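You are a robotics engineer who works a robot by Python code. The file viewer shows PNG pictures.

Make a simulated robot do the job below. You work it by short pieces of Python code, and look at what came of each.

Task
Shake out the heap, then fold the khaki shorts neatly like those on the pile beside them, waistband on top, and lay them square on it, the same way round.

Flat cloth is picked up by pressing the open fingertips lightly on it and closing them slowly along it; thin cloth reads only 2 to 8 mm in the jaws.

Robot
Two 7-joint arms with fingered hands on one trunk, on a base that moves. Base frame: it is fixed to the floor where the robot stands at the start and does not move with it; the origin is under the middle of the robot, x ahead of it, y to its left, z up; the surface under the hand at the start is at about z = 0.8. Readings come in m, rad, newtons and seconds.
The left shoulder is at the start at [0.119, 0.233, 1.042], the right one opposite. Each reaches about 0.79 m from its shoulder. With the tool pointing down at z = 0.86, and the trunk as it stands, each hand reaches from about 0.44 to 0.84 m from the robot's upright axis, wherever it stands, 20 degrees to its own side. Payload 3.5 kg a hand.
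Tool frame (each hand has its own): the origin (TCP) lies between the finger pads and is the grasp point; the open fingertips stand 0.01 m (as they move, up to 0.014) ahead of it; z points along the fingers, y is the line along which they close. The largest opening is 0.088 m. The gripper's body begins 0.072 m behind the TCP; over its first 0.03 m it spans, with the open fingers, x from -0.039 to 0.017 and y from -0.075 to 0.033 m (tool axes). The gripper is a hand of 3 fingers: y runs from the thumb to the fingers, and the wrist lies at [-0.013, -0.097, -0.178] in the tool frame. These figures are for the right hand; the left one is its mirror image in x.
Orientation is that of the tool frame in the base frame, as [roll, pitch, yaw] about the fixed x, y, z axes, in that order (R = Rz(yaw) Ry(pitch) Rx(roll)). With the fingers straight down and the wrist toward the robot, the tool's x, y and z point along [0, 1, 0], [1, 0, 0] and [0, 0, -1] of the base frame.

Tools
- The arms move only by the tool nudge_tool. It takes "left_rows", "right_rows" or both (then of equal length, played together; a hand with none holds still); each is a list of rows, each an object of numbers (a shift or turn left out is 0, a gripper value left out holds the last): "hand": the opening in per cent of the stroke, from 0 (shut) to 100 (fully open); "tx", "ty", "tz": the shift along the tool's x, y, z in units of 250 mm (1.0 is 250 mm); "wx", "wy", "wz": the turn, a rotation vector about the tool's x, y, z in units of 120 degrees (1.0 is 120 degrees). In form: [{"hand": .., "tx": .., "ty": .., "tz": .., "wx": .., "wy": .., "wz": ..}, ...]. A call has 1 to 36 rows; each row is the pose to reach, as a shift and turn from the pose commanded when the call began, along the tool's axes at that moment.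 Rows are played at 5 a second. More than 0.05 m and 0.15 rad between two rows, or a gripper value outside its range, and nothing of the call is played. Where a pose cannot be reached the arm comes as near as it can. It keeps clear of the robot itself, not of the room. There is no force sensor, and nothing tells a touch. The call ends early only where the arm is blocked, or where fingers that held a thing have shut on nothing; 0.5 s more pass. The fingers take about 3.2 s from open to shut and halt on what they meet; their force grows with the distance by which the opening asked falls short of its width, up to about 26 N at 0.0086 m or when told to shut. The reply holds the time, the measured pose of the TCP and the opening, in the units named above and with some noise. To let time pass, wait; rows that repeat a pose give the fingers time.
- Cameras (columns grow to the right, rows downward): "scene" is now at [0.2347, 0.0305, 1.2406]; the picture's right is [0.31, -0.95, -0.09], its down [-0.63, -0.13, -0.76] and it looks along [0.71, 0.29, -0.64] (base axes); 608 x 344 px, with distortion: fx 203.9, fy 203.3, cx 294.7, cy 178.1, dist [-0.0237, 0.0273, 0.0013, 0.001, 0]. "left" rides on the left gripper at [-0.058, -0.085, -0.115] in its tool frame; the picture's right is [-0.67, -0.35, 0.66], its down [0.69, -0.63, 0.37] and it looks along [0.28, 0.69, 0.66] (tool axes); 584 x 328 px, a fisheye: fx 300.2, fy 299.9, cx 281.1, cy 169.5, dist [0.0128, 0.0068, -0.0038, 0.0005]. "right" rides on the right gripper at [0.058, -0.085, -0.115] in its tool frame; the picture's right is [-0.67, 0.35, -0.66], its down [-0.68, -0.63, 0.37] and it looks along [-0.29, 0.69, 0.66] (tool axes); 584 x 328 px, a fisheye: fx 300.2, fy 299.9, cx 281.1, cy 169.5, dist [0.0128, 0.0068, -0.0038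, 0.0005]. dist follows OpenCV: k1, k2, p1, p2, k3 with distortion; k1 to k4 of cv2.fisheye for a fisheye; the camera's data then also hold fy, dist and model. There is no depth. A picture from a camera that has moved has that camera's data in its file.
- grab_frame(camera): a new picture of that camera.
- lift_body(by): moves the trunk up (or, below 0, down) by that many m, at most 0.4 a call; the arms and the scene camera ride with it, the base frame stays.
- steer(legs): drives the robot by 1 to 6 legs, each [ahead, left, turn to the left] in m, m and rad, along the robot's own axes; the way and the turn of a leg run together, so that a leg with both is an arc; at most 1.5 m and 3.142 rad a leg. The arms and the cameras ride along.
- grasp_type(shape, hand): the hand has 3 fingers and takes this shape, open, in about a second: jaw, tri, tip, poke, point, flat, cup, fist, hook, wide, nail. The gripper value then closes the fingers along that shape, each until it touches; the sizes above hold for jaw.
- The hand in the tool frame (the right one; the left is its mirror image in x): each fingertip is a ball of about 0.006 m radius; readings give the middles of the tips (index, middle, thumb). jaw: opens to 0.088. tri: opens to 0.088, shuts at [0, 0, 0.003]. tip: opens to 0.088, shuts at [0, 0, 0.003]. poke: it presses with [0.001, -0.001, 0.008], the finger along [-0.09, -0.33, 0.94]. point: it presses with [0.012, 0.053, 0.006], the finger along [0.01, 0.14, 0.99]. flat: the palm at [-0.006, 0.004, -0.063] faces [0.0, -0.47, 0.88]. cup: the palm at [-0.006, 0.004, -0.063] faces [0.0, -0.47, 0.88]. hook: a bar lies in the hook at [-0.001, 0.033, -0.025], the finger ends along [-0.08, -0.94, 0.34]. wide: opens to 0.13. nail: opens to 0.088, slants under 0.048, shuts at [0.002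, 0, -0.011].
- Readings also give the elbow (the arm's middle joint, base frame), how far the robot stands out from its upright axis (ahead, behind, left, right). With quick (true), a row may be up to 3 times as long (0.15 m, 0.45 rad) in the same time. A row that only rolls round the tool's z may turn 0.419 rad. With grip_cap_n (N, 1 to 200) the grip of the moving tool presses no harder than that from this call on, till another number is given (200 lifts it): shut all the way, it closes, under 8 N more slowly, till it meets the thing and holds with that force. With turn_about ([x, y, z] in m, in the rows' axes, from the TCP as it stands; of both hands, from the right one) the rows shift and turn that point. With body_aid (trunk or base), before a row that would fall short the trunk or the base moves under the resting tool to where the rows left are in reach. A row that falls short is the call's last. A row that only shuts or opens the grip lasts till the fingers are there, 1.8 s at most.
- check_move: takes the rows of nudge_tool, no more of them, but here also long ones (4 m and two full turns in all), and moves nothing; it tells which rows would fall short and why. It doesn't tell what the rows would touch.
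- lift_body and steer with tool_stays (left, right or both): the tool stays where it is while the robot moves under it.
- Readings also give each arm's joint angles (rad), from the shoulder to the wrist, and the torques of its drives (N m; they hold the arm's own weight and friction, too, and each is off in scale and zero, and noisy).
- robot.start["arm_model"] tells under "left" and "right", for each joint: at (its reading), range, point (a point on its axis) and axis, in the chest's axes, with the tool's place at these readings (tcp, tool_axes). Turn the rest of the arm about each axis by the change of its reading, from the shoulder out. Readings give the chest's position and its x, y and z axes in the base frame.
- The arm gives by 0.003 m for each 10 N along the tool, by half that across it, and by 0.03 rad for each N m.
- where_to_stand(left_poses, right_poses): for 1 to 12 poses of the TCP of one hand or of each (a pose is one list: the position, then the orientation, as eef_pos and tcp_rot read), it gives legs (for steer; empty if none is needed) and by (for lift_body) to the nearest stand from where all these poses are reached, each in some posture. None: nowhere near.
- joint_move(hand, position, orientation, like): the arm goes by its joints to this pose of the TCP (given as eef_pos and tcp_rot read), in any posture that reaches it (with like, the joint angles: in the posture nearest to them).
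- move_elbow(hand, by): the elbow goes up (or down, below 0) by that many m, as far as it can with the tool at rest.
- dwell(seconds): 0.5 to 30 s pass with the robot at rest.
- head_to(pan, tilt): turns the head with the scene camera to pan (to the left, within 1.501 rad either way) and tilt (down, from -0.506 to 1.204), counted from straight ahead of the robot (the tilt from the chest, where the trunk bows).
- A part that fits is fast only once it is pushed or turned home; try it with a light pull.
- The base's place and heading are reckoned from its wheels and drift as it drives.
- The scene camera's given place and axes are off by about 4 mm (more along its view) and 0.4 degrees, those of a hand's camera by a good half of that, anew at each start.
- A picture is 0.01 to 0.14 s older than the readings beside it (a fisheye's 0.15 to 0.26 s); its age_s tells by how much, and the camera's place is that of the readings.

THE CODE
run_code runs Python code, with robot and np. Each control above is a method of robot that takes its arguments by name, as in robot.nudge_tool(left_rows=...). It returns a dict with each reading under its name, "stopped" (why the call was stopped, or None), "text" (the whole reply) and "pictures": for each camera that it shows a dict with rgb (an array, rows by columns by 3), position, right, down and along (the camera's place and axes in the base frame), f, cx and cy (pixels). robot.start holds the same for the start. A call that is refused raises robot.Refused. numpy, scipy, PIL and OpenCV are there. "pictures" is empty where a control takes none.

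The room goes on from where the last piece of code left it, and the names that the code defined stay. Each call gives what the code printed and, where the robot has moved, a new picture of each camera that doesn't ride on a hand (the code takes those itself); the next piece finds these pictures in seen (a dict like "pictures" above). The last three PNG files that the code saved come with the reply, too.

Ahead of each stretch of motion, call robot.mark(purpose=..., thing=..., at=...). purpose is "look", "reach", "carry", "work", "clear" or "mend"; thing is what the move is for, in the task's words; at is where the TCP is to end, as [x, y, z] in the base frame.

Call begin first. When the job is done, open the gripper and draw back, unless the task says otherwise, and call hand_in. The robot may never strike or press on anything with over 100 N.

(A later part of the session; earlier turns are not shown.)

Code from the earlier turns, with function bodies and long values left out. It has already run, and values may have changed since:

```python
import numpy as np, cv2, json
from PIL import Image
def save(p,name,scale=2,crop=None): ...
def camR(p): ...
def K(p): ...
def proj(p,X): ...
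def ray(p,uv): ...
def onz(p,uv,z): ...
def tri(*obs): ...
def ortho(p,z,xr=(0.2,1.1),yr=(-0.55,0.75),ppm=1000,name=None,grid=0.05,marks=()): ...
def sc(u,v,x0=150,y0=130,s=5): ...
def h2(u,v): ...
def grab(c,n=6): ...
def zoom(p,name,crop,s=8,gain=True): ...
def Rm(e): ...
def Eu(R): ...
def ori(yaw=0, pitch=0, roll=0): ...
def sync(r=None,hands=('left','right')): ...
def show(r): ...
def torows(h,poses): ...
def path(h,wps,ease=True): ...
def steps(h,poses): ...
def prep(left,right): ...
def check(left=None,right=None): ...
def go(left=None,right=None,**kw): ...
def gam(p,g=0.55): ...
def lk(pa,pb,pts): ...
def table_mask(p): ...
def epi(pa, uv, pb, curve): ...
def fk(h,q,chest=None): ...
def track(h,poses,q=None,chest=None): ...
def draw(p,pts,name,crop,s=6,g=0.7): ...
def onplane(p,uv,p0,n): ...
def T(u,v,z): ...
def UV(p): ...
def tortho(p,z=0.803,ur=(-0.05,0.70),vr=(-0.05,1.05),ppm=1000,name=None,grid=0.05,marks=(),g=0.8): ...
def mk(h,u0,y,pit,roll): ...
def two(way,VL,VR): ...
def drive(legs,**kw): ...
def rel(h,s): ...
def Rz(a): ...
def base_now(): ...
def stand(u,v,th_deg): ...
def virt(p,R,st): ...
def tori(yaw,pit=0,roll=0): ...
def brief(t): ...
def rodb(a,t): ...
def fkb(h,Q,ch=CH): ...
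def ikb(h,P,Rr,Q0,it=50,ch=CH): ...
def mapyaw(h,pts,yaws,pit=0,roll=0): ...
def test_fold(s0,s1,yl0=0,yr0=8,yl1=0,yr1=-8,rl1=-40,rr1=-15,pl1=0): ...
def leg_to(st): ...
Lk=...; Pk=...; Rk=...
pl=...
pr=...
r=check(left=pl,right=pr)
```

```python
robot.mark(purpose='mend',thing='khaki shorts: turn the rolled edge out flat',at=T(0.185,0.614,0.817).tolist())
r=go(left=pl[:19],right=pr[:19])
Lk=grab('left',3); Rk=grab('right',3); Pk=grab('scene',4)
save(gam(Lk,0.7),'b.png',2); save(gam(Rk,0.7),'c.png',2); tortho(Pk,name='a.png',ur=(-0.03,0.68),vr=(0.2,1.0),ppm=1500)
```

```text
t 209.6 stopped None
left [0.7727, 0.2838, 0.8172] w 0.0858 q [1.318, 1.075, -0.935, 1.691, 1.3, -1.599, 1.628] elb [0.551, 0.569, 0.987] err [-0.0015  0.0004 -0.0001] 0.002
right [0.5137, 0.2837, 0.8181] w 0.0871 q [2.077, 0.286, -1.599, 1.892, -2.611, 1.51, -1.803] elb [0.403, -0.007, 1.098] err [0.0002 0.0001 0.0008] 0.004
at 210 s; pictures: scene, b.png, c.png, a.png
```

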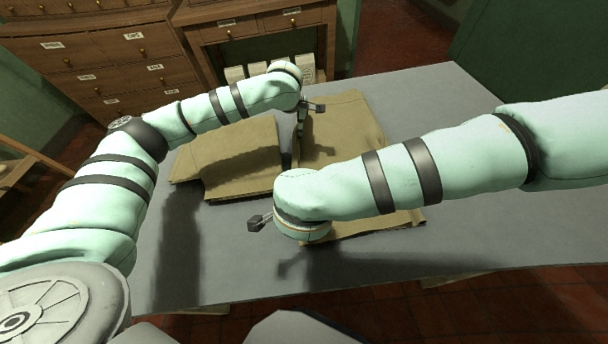

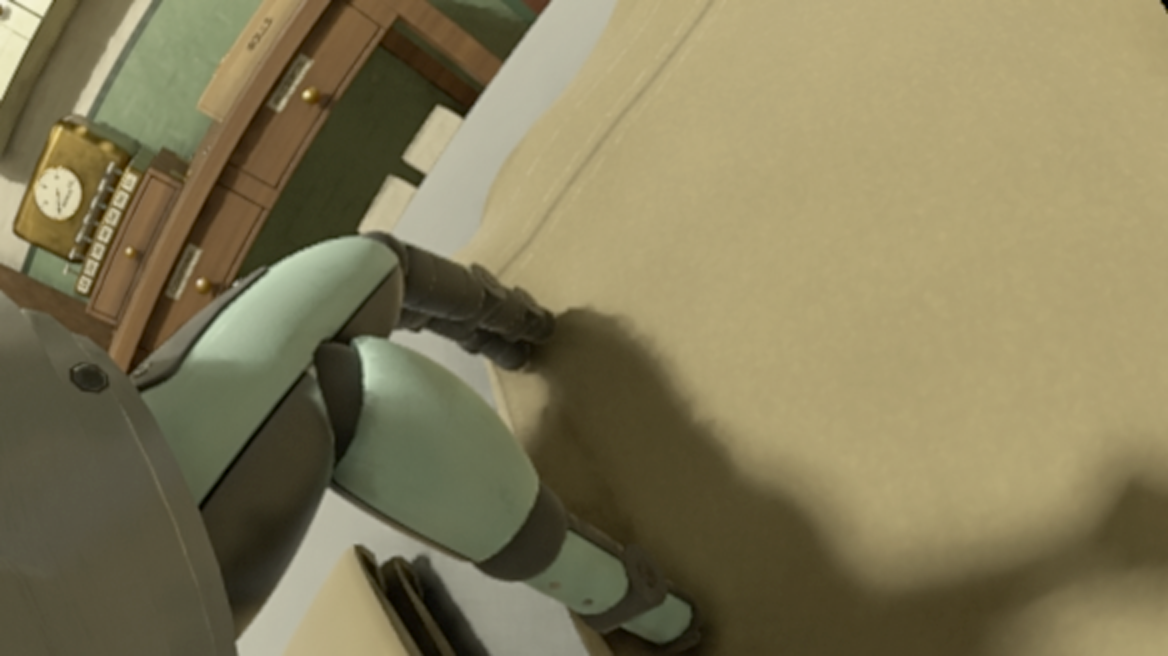

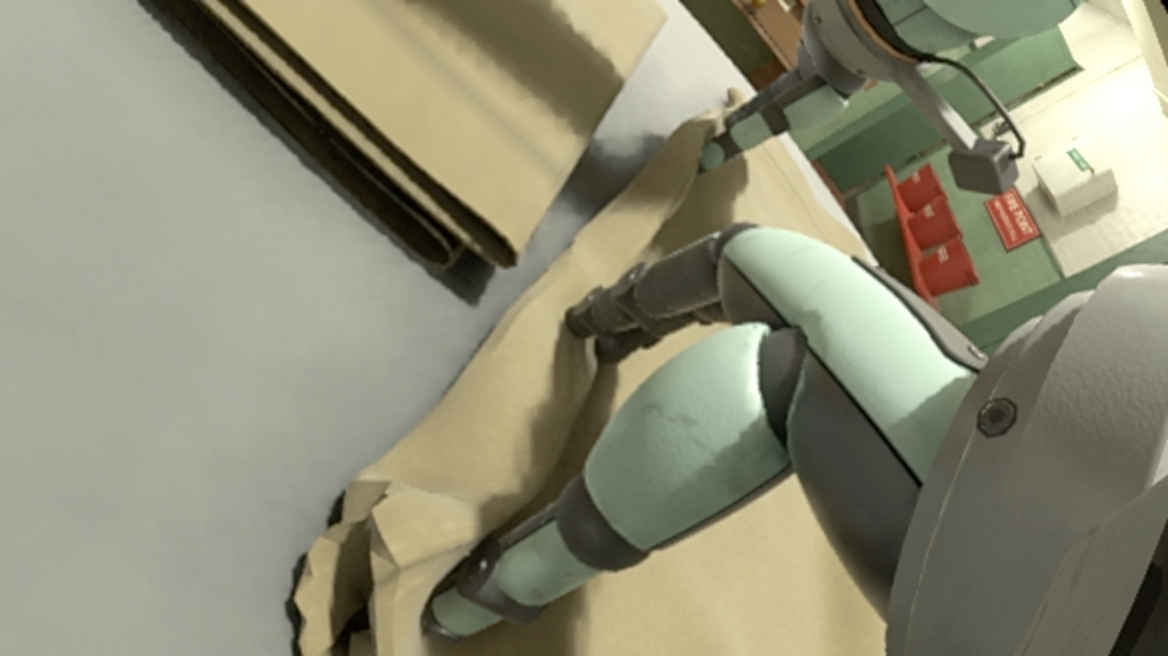

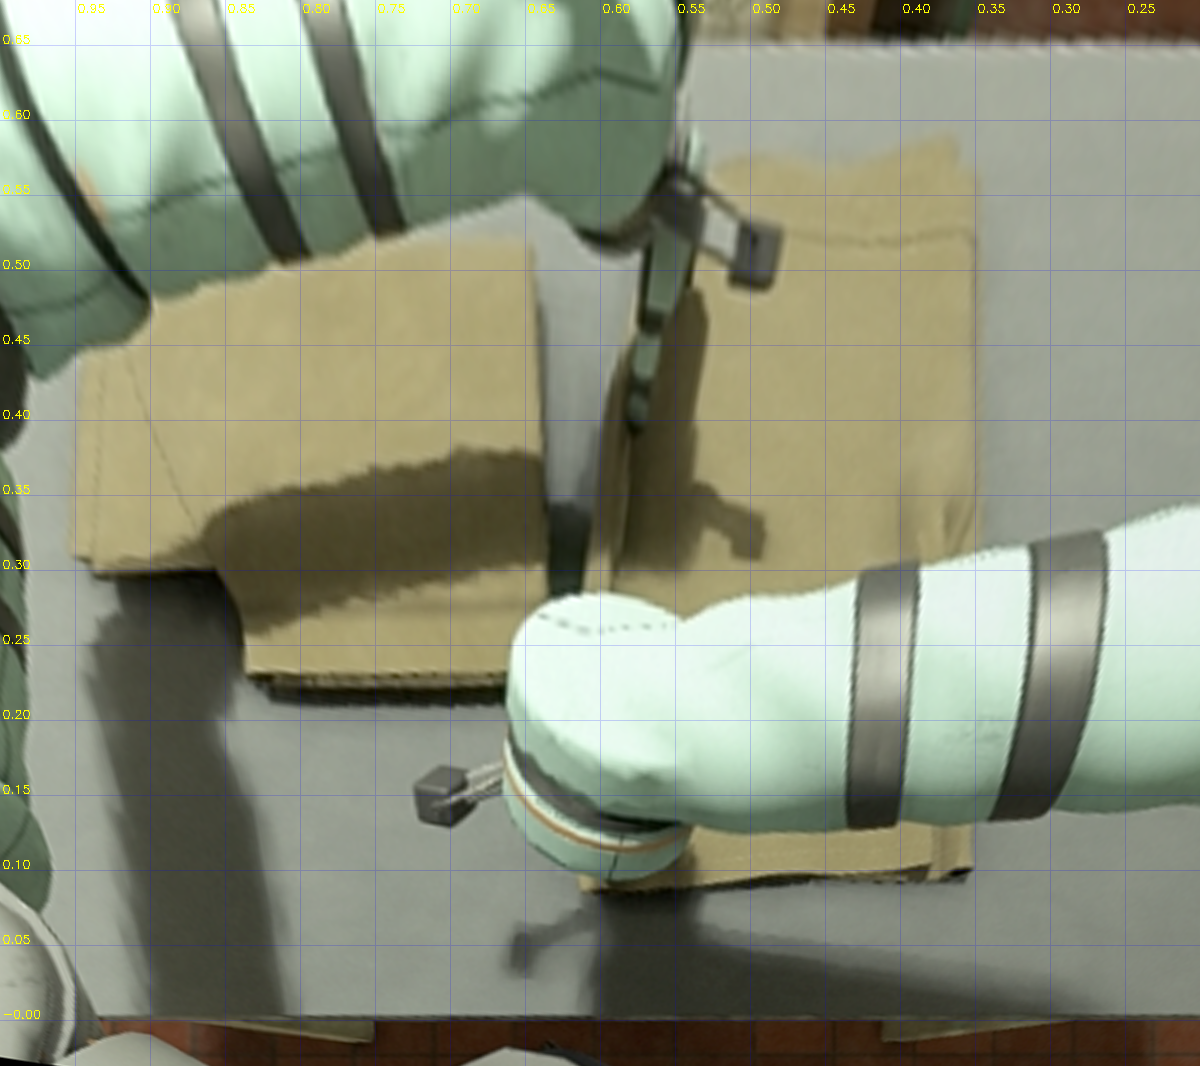

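```python
pl=path('left',[(4,T(0.448,0.595,0.824),tori(-18),100),(7,T(0.45,0.607,0.865),None,100),(13,T(0.47,0.65,0.97),tori(-15,10,-15),70)],ease=False)
pr=path('right',[(4,T(0.178,0.620,0.826),tori(-3),100),(7,T(0.175,0.632,0.875),None,100),(17,T(0.15,0.40,1.02),tori(0,10,20),70)],ease=False)
r=check(left=pl,right=pr)
if 'every row' in r['text']:
    r=go(left=pl,right=pr)
    Lk=grab('left',3); Rk=grab('right',3); Pk=grab('scene',4)
    save(gam(Lk,0.7),'b.png',2); save(gam(Rk,0.7),'c.png',2); tortho(Pk,name='a.png',ur=(-0.03,0.68),vr=(0.2,1.0),ppm=1500)
```

```text
{'left': (np.float64(0.0221), 0.052), 'right': (np.float64(0.0444), 0.04)}
every row is in reach
left fingertips at the last pose, as now bent (base frame): [[0.834, 0.367, 0.978], [0.838, 0.38, 0.974], [0.738, 0.384, 0.961]]
right fingertips at the last pose, as now bent (base frame): [[0.554, 0.097, 1.029], [0.558, 0.085, 1.023], [0.457, 0.078, 1.011]]
t 213.9 stopped None
left [0.7866, 0.3785, 0.97] w 0.0595 q [1.218, 1.531, -0.63, 1.829, 1.539, -1.269, 1.386] elb [0.49, 0.671, 1.06] err [-0.0013  0.0008  0.    ] 0.003
right [0.5067, 0.0852, 1.0207] w 0.0629 q [1.862, 1.265, -1.047, 2.232, -2.016, 1.129, -2.292] elb [0.232, -0.24, 1.121] err [-0.0004  0.0008  0.0007] 0.001
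at 214 s; pictures: scene, b.png, c.png, a.png
```

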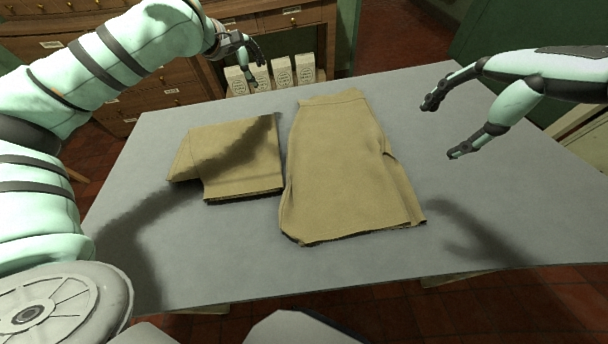

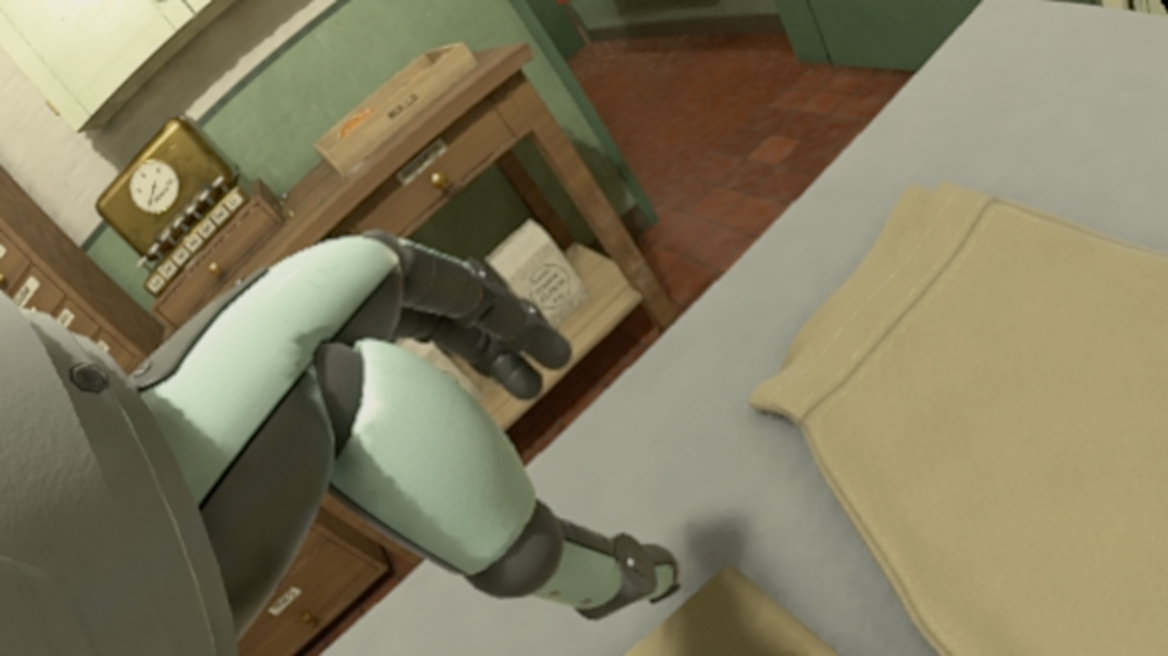

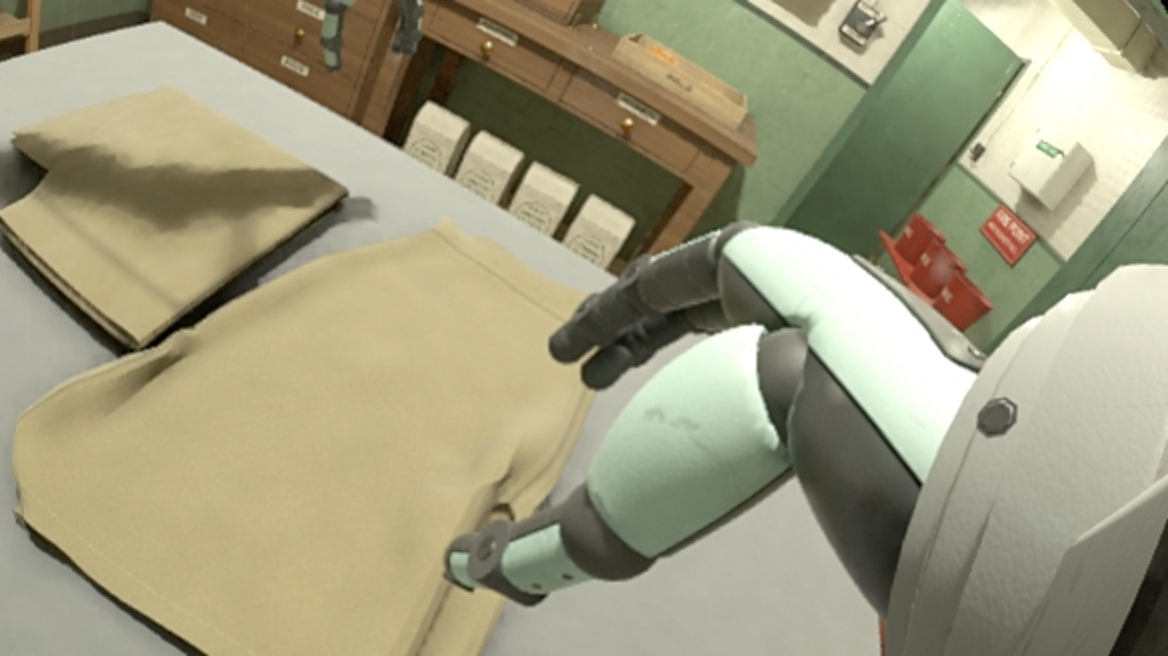

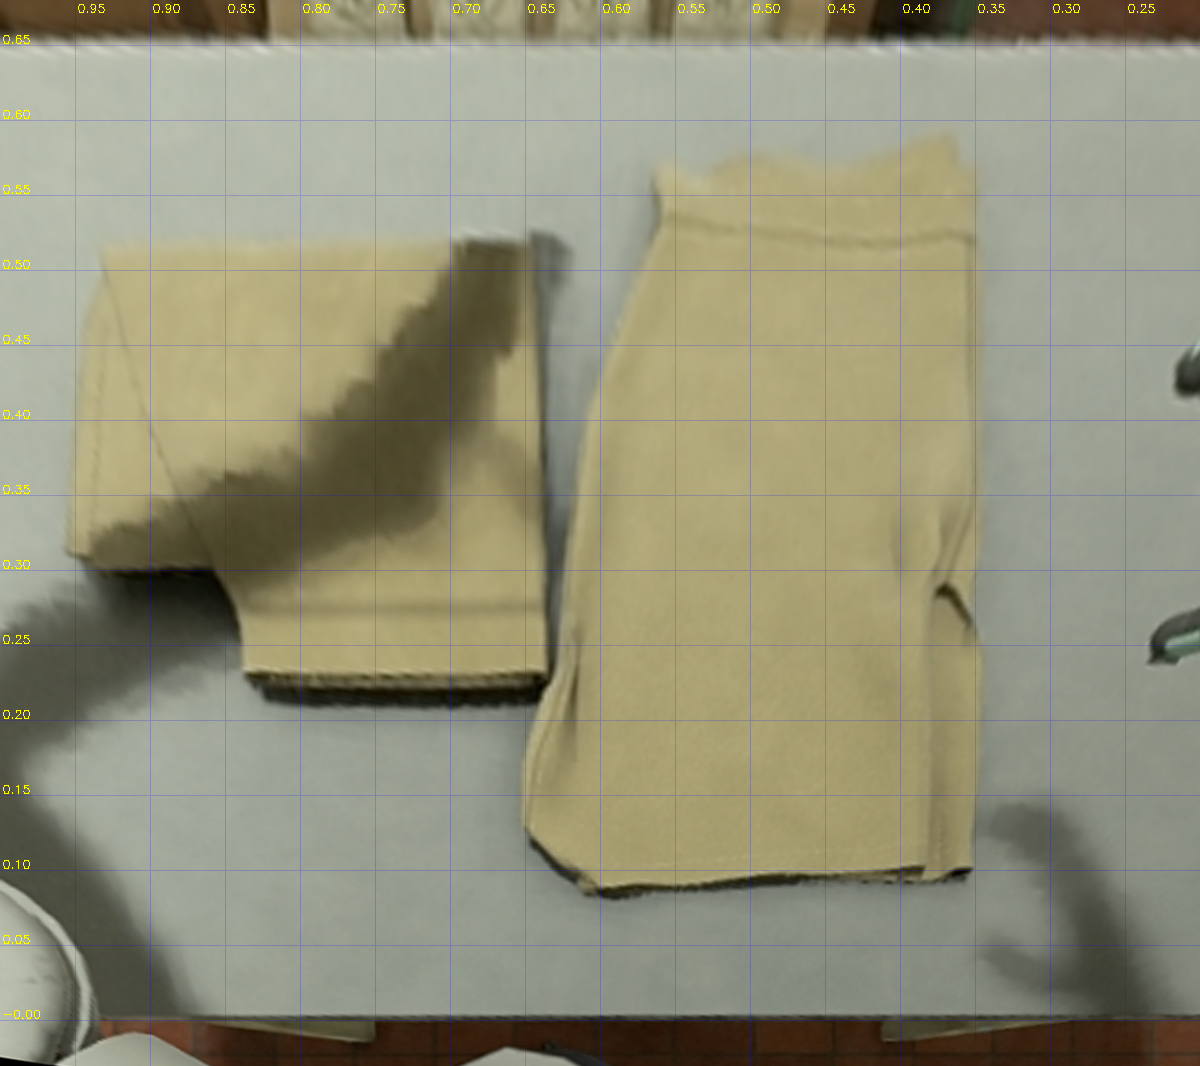

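```python
pl=path('left',[(11,T(0.515,0.552,0.875),tori(-16),60)])
pr=path('right',[(11,T(0.152,0.630,0.875),tori(0),60)])
r=check(left=pl,right=pr)
if 'every row' in r['text']:
    robot.mark(purpose='mend',thing='khaki shorts: even up the first fold',at=T(0.152,0.632,0.808).tolist())
    r=go(left=pl,right=pr)
    Lk=grab('left',4); Rk=grab('right',4)
    a=tortho(Lk,z=0.805,ur=(0.44,0.62),vr=(0.44,0.62),ppm=3300,grid=0.02); b=tortho(Rk,z=0.805,ur=(0.07,0.25),vr=(0.54,0.72),ppm=3300,grid=0.02)
    k=min(a.shape[0],b.shape[0]); Image.fromarray(np.hstack([a[:k],b[:k]])).save('a.png')
    save(gam(Lk,0.7),'b.png',2); save(gam(Rk,0.7),'c.png',2)
```

```text
{'left': (np.float64(0.0144), 0.031), 'right': (np.float64(0.0272), 0.039)}
every row is in reach
left fingertips at the last pose, as now bent (base frame): [[0.882, 0.278, 0.873], [0.883, 0.292, 0.873], [0.808, 0.293, 0.873]]
right fingertips at the last pose, as now bent (base frame): [[0.512, 0.323, 0.872], [0.514, 0.309, 0.872], [0.439, 0.307, 0.872]]
t 216.6 stopped None
left [0.8455, 0.2876, 0.8747] w 0.0525 q [1.473, 0.998, -0.883, 1.339, 1.391, -1.569, 1.333] elb [0.566, 0.533, 1.01] err [-0.001   0.0004 -0.0003] 0.002
right [0.4759, 0.3125, 0.8751] w 0.0528 q [2.199, 0.272, -1.464, 1.963, -2.512, 1.62, -1.847] elb [0.397, 0.011, 1.133] err [-0.0001  0.0002  0.0001] 0.002
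at 217 s; pictures: scene, a.png, b.png, c.png
```

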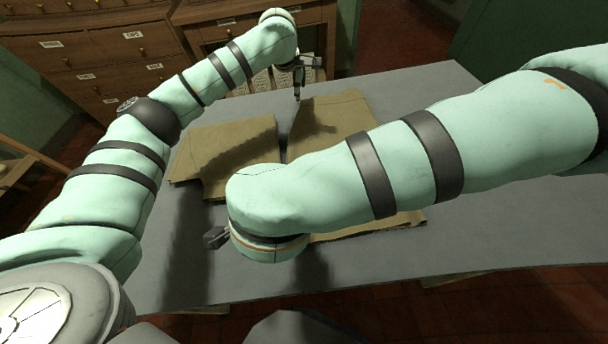

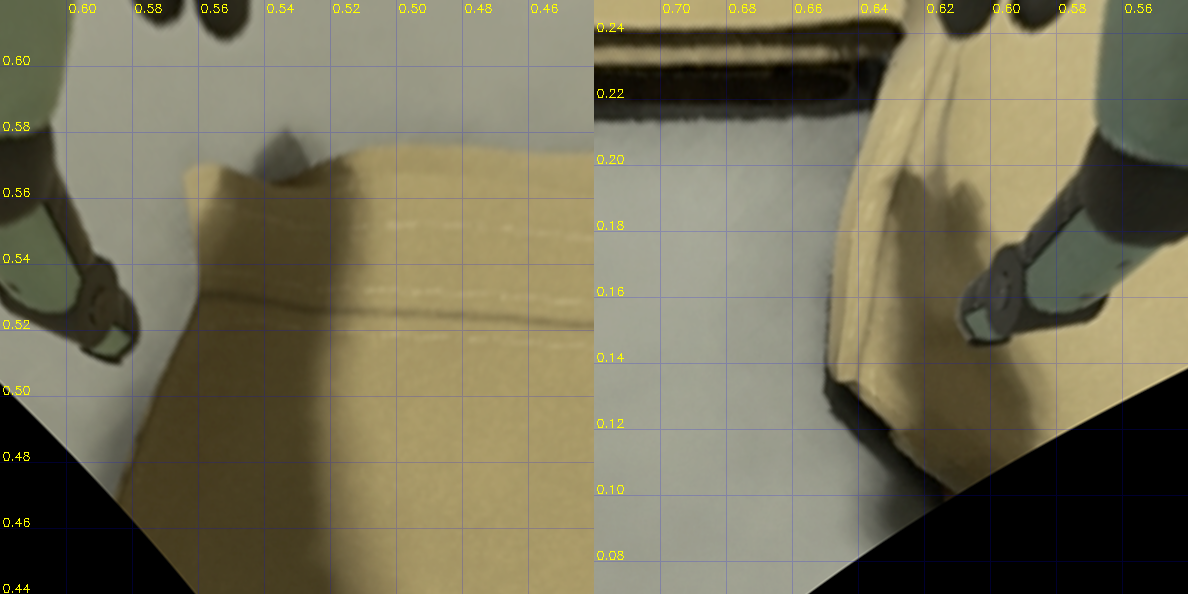

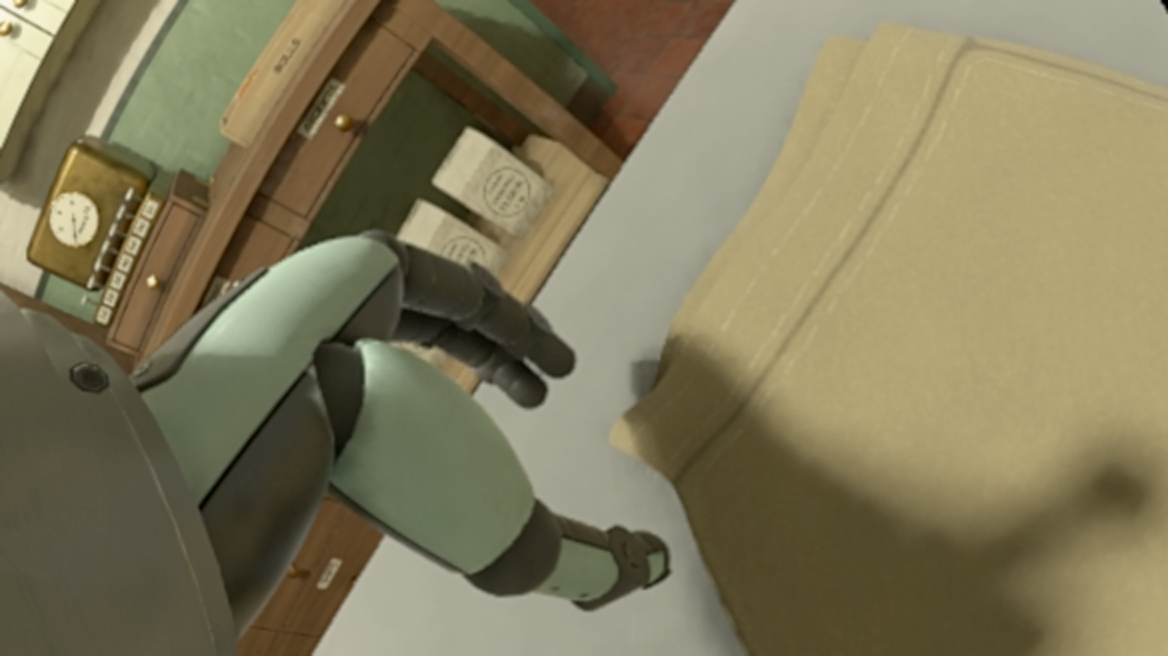

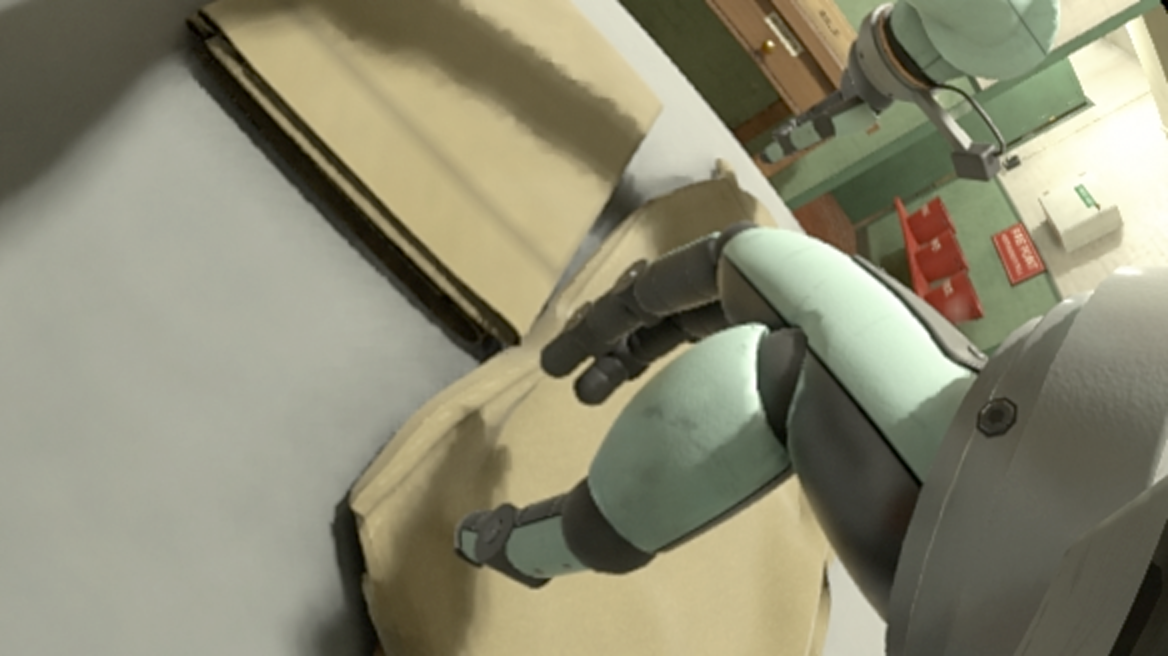

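```python
pl=path('left',[(5,T(0.521,0.553,0.8085),tori(-14),60),(17,T(0.524,0.552,0.807),None,0),(18,None,None,0)],ease=False)
pr=path('right',[(5,T(0.159,0.634,0.8085),tori(-3),50),(17,T(0.159,0.634,0.807),None,0),(18,None,None,0)],ease=False)
pl[:5]=path('left',[(5,T(0.521,0.553,0.8085),tori(-14),60)]); pr[:5]=path('right',[(5,T(0.159,0.634,0.8085),tori(-3),50)])
pl.insert(5,pl[4]); pr.insert(5,pr[4])
r=check(left=pl,right=pr)
if 'every row' in r['text']:
    r=go(left=pl,right=pr); print(r['left_fingertips'],r['right_fingertips'])
    Lk=grab('left',3); Rk=grab('right',3)
    zoom(gam(Lk,0.6),'a.png',(200,100,420,320),4); zoom(gam(Rk,0.6),'b.png',(150,100,370,320),4)
```

```text
{'left': (np.float64(0.0167), 0.009), 'right': (np.float64(0.0167), 0.013)}
every row is in reach
left fingertips at the last pose, as now bent (base frame): [[0.887, 0.281, 0.805], [0.889, 0.295, 0.805], [0.822, 0.292, 0.805]]
right fingertips at the last pose, as now bent (base frame): [[0.514, 0.326, 0.804], [0.515, 0.312, 0.804], [0.451, 0.315, 0.804]]
t 222.4 stopped None
left [0.8542, 0.288, 0.811] w 0.0065 q [1.382, 0.93, -0.913, 1.258, 1.246, -1.421, 1.326] elb [0.563, 0.525, 0.981] err [-0.0012 -0.0005  0.004 ] 0.008
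right [0.4833, 0.3176, 0.8103] w 0.0094 q [2.107, 0.166, -1.6, 1.887, -2.641, 1.58, -1.723] elb [0.405, 0.03, 1.095] err [0.0009 0.0003 0.0033] 0.009
[[-0.004, 0.0055, 0.0015], [0.009, 0.0053, 0.0012], [0.0006, -0.0059, 0.0014]] [[0.0056, 0.0099, 0.0027], [-0.0096, 0.0117, 0.003], [0.0027, -0.0028, 0.0008]]
at 223 s; pictures: scene, a.png, b.png
```

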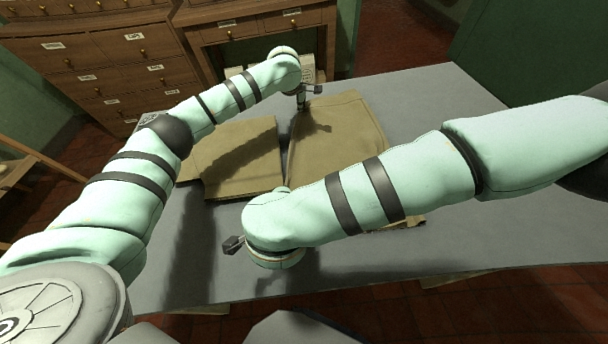

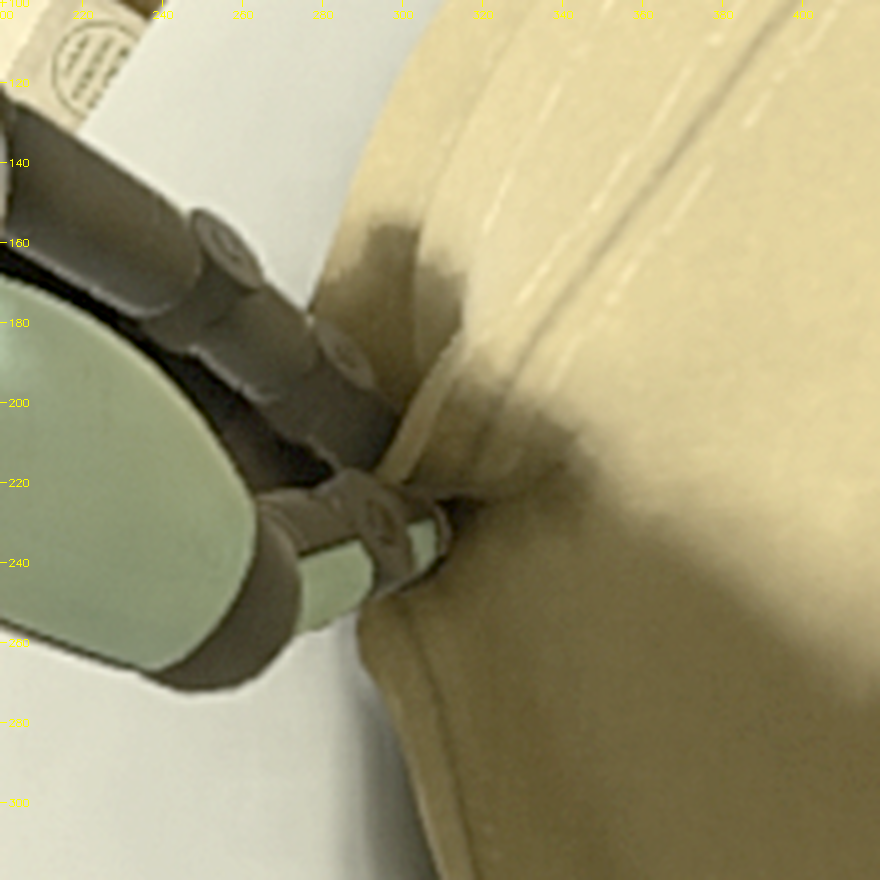

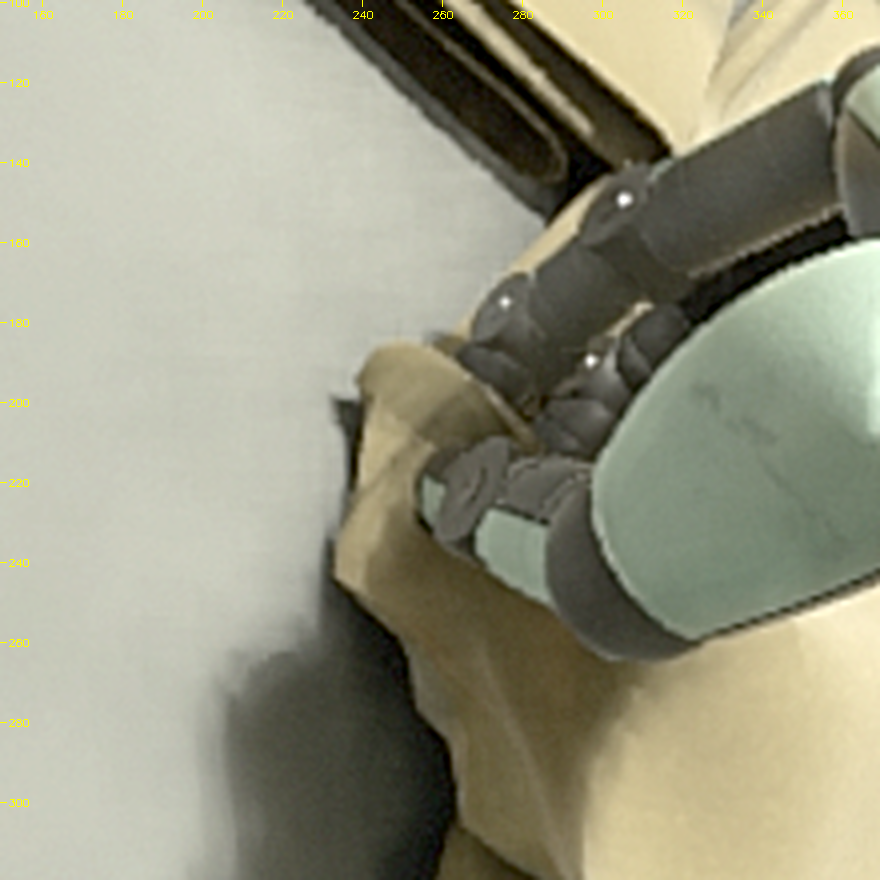

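```python
pl=path('left',[(3,T(0.524,0.545,0.845),None,0),(6,T(0.524,0.512,0.905),tori(-12),0),(11,T(0.522,0.43,0.975),tori(-8,5,0),0),(15,T(0.522,0.368,0.975),tori(-6,8,0),0)])
pr=path('right',[(3,T(0.158,0.620,0.865),None,0),(6,T(0.158,0.575,0.94),None,0),(11,T(0.155,0.45,1.033),None,0),(15,T(0.152,0.345,1.052),None,0)])
print([round(float(np.linalg.norm(a[0]-b[0])),3) for a,b in zip(pl,pr)])
r=check(left=pl,right=pr)
if 'every row' in r['text']:
    r=go(left=pl,right=pr); print(r['left_fingertips'],r['right_fingertips'])
    Lk=grab('left',3); Rk=grab('right',3); Pk=grab('scene',4)
    save(gam(Lk,0.7),'b.png',2); save(gam(Rk,0.7),'c.png',2); tortho(Pk,name='a.png',ur=(-0.03,0.68),vr=(0.1,0.9),ppm=1500)
```

```text
[0.374, 0.374, 0.374, 0.374, 0.374, 0.373, 0.373, 0.372, 0.371, 0.371, 0.372, 0.374, 0.376, 0.378, 0.379]
{'left': (np.float64(0.0265), 0.024), 'right': (np.float64(0.0358), 0.0)}
left hand would fall short: row 14, 15 (row 14: the arm is stretched; short by 0.01 m and 0.0 rad; the last pose is in reach with the trunk moved by -0.05 m; with body_aid the robot looks for a place from which the rows are in reach)
left fingertips at the last pose, as now bent (base frame): [[0.886, 0.102, 0.974], [0.885, 0.115, 0.974], [0.874, 0.105, 0.974]]
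right fingertips at the last pose, as now bent (base frame): [[0.526, 0.038, 1.049], [0.529, 0.022, 1.049], [0.513, 0.033, 1.052]]
at 223 s; pictures: scene
```

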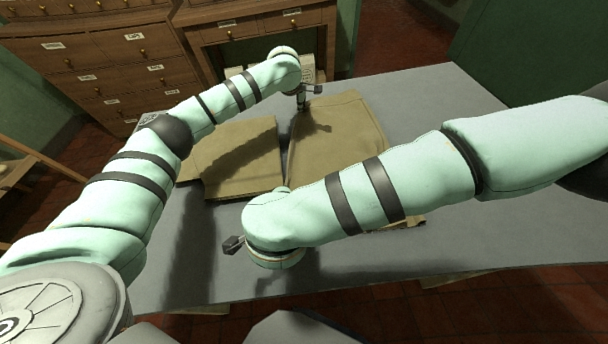

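```python
pl=path('left',[(3,T(0.524,0.545,0.845),None,0),(6,T(0.524,0.512,0.905),tori(-15,5),0),(11,T(0.522,0.43,0.975),tori(-18,15,0),0),(15,T(0.522,0.368,0.975),tori(-20,20,0),0)])
r=check(left=pl,right=pr)
if 'every row' in r['text']:
    r=go(left=pl,right=pr); print(r['left_fingertips'],r['right_fingertips'])
    Lk=grab('left',3); Rk=grab('right',3); Pk=grab('scene',4)
    save(gam(Lk,0.7),'b.png',2); save(gam(Rk,0.7),'c.png',2); tortho(Pk,name='a.png',ur=(-0.03,0.68),vr=(0.1,0.9),ppm=1500)
```

```text
{'left': (np.float64(0.0265), 0.039), 'right': (np.float64(0.0358), 0.0)}
every row is in reach
left fingertips at the last pose, as now bent (base frame): [[0.885, 0.1, 0.976], [0.887, 0.113, 0.976], [0.874, 0.107, 0.973]]
right fingertips at the last pose, as now bent (base frame): [[0.526, 0.038, 1.049], [0.529, 0.022, 1.049], [0.513, 0.033, 1.052]]
t 226.3 stopped None
left [0.8782, 0.1038, 0.9764] w 0.0047 q [1.801, 0.559, -0.967, 0.892, 0.995, -1.358, 1.307] elb [0.564, 0.378, 1.052] err [-0.0016 -0.0023  0.0014] 0.005
right [0.5163, 0.0287, 1.0517] w 0.007 q [2.206, 1.223, -1.278, 2.03, -1.972, 1.515, -2.658] elb [0.236, -0.211, 1.184] err [-0.0006 -0.0015 -0.0003] 0.008
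[[-0.0044, 0.0055, 0.0027], [0.0083, 0.0061, 0.0012], [-0.0014, -0.0053, 0.0011]] [[0.0038, 0.0101, 0.0033], [-0.0088, 0.0136, 0.0039], [0.0001, -0.0029, -0.0002]]
at 229 s; pictures: scene, b.png, c.png, a.png
```

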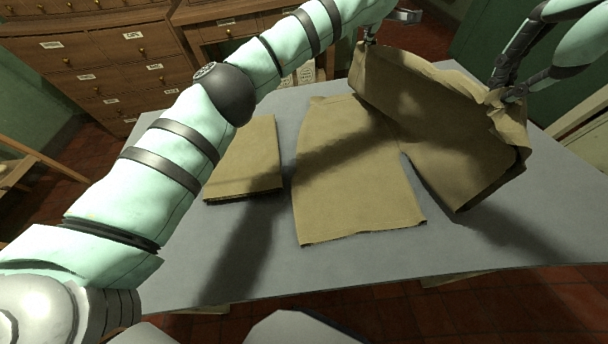

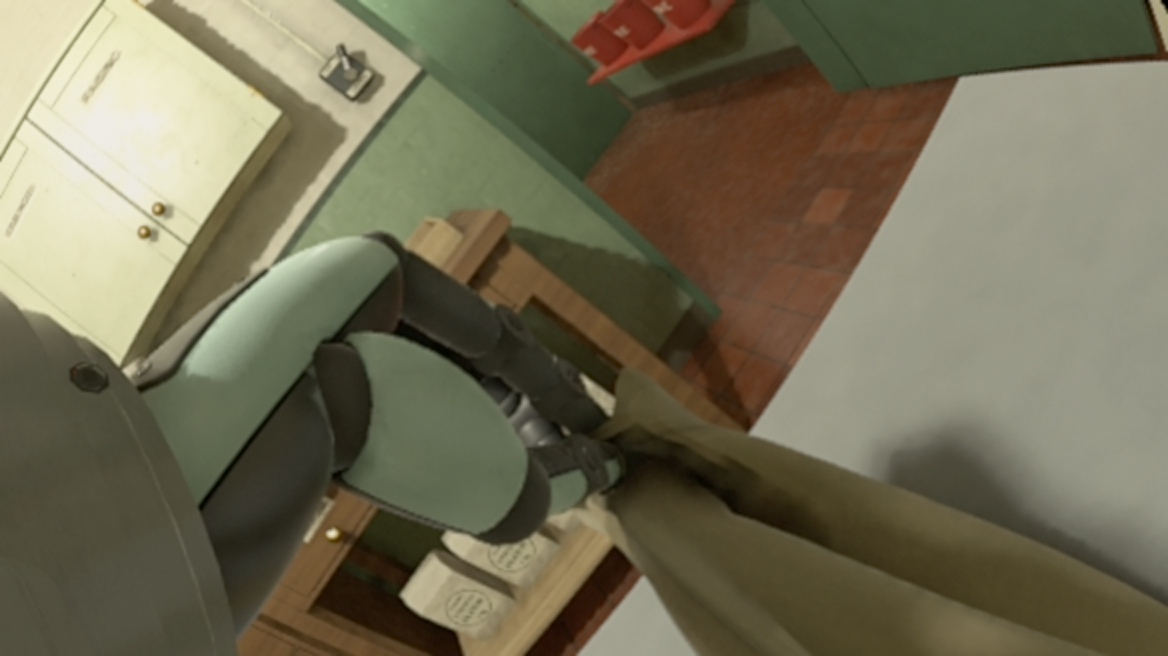

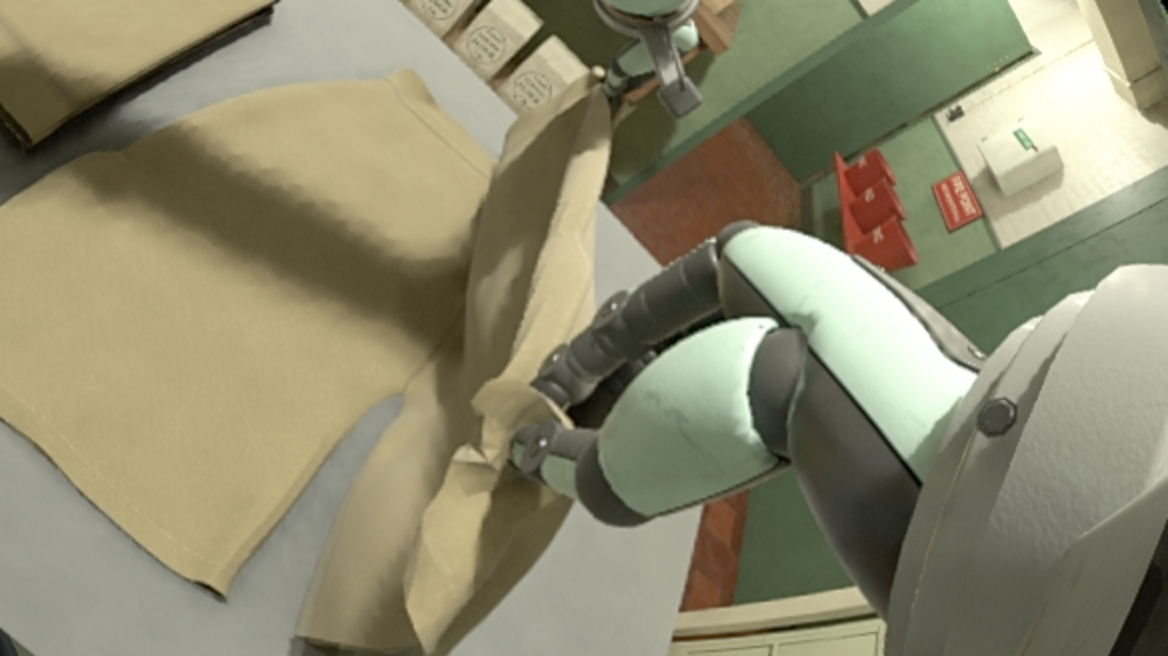

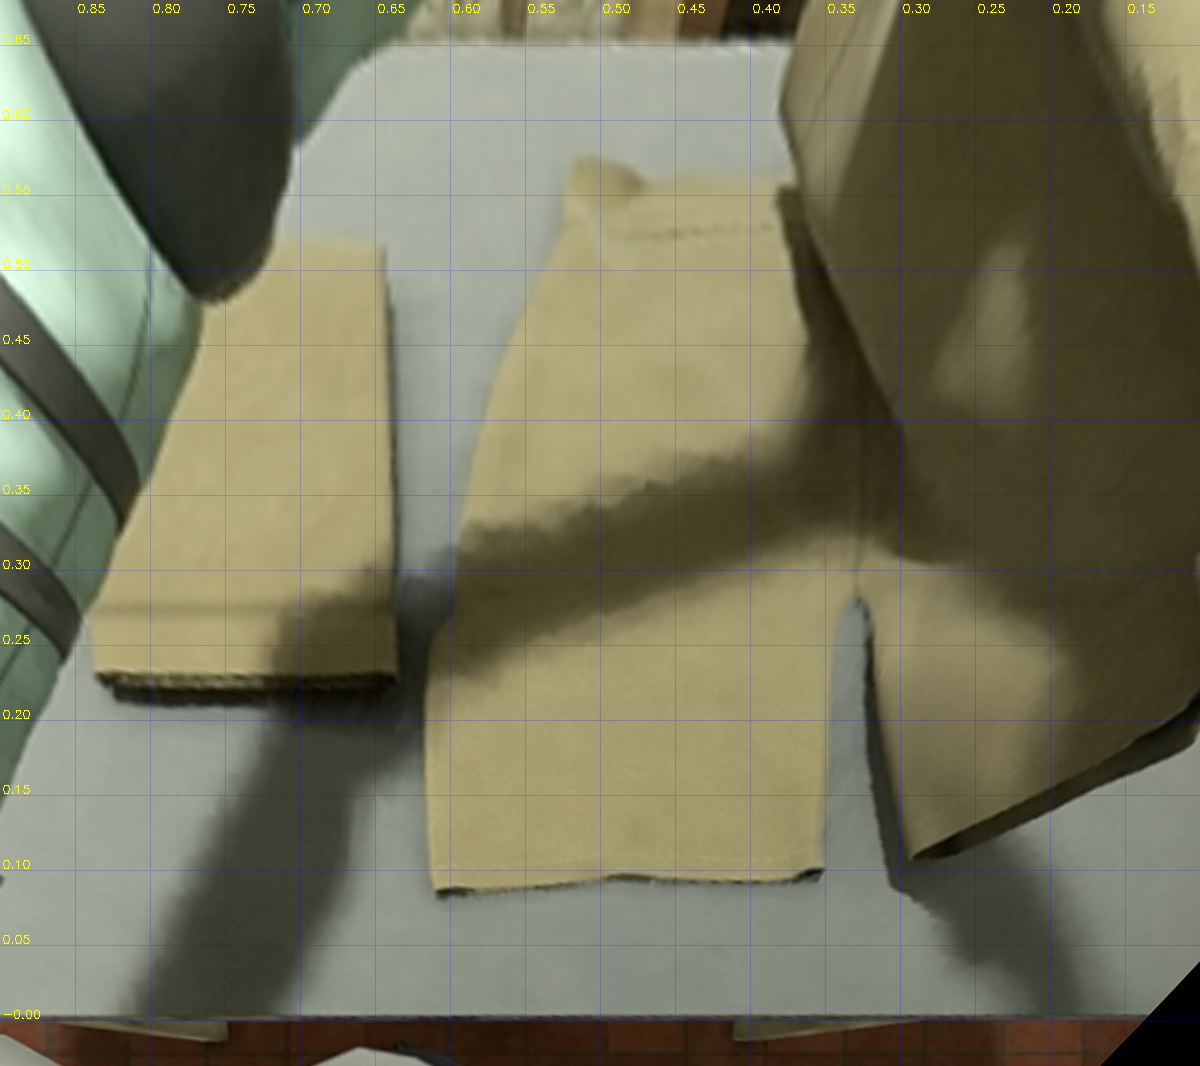

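```python
robot.mark(purpose='work',thing='khaki shorts: fold the right half over the left',at=T(0.157,0.60,0.83).tolist())
pl=path('left',[(4,T(0.524,0.385,0.945),tori(-18,14,0),0),(10,T(0.526,0.445,0.895),tori(-16,6,-10),0),(16,T(0.526,0.497,0.845),tori(-14,0,-20),0)])
pr=path('right',[(4,T(0.153,0.405,1.04),None,0),(10,T(0.155,0.515,0.96),None,0),(16,T(0.156,0.583,0.855),tori(-3,0,-5),0)])
r=check(left=pl,right=pr)
if 'every row' in r['text']:
    r=go(left=pl,right=pr)
    Lk=grab('left',3); Rk=grab('right',3); Pk=grab('scene',4)
    save(gam(Lk,0.7),'b.png',2); save(gam(Rk,0.7),'c.png',2); tortho(Pk,name='a.png',ur=(-0.03,0.68),vr=(0.1,0.9),ppm=1500)
```

```text
{'left': (np.float64(0.0151), 0.039), 'right': (np.float64(0.0267), 0.016)}
every row is in reach
left fingertips at the last pose, as now bent (base frame): [[0.871, 0.23, 0.844], [0.872, 0.241, 0.842], [0.859, 0.234, 0.845]]
right fingertips at the last pose, as now bent (base frame): [[0.496, 0.273, 0.852], [0.501, 0.259, 0.852], [0.484, 0.267, 0.855]]
t 232.6 stopped None
left [0.8645, 0.2349, 0.8449] w 0.0044 q [1.382, 0.892, -0.791, 1.182, 1.344, -1.215, 1.265] elb [0.564, 0.515, 0.978] err [-0.0007  0.0006 -0.0001] 0.004
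right [0.4867, 0.2662, 0.8545] w 0.0057 q [2.178, 0.335, -1.552, 2.011, -2.55, 1.646, -1.855] elb [0.395, -0.01, 1.133] err [-0.     -0.0002 -0.0005] 0.003
at 233 s; pictures: scene, b.png, c.png, a.png
```

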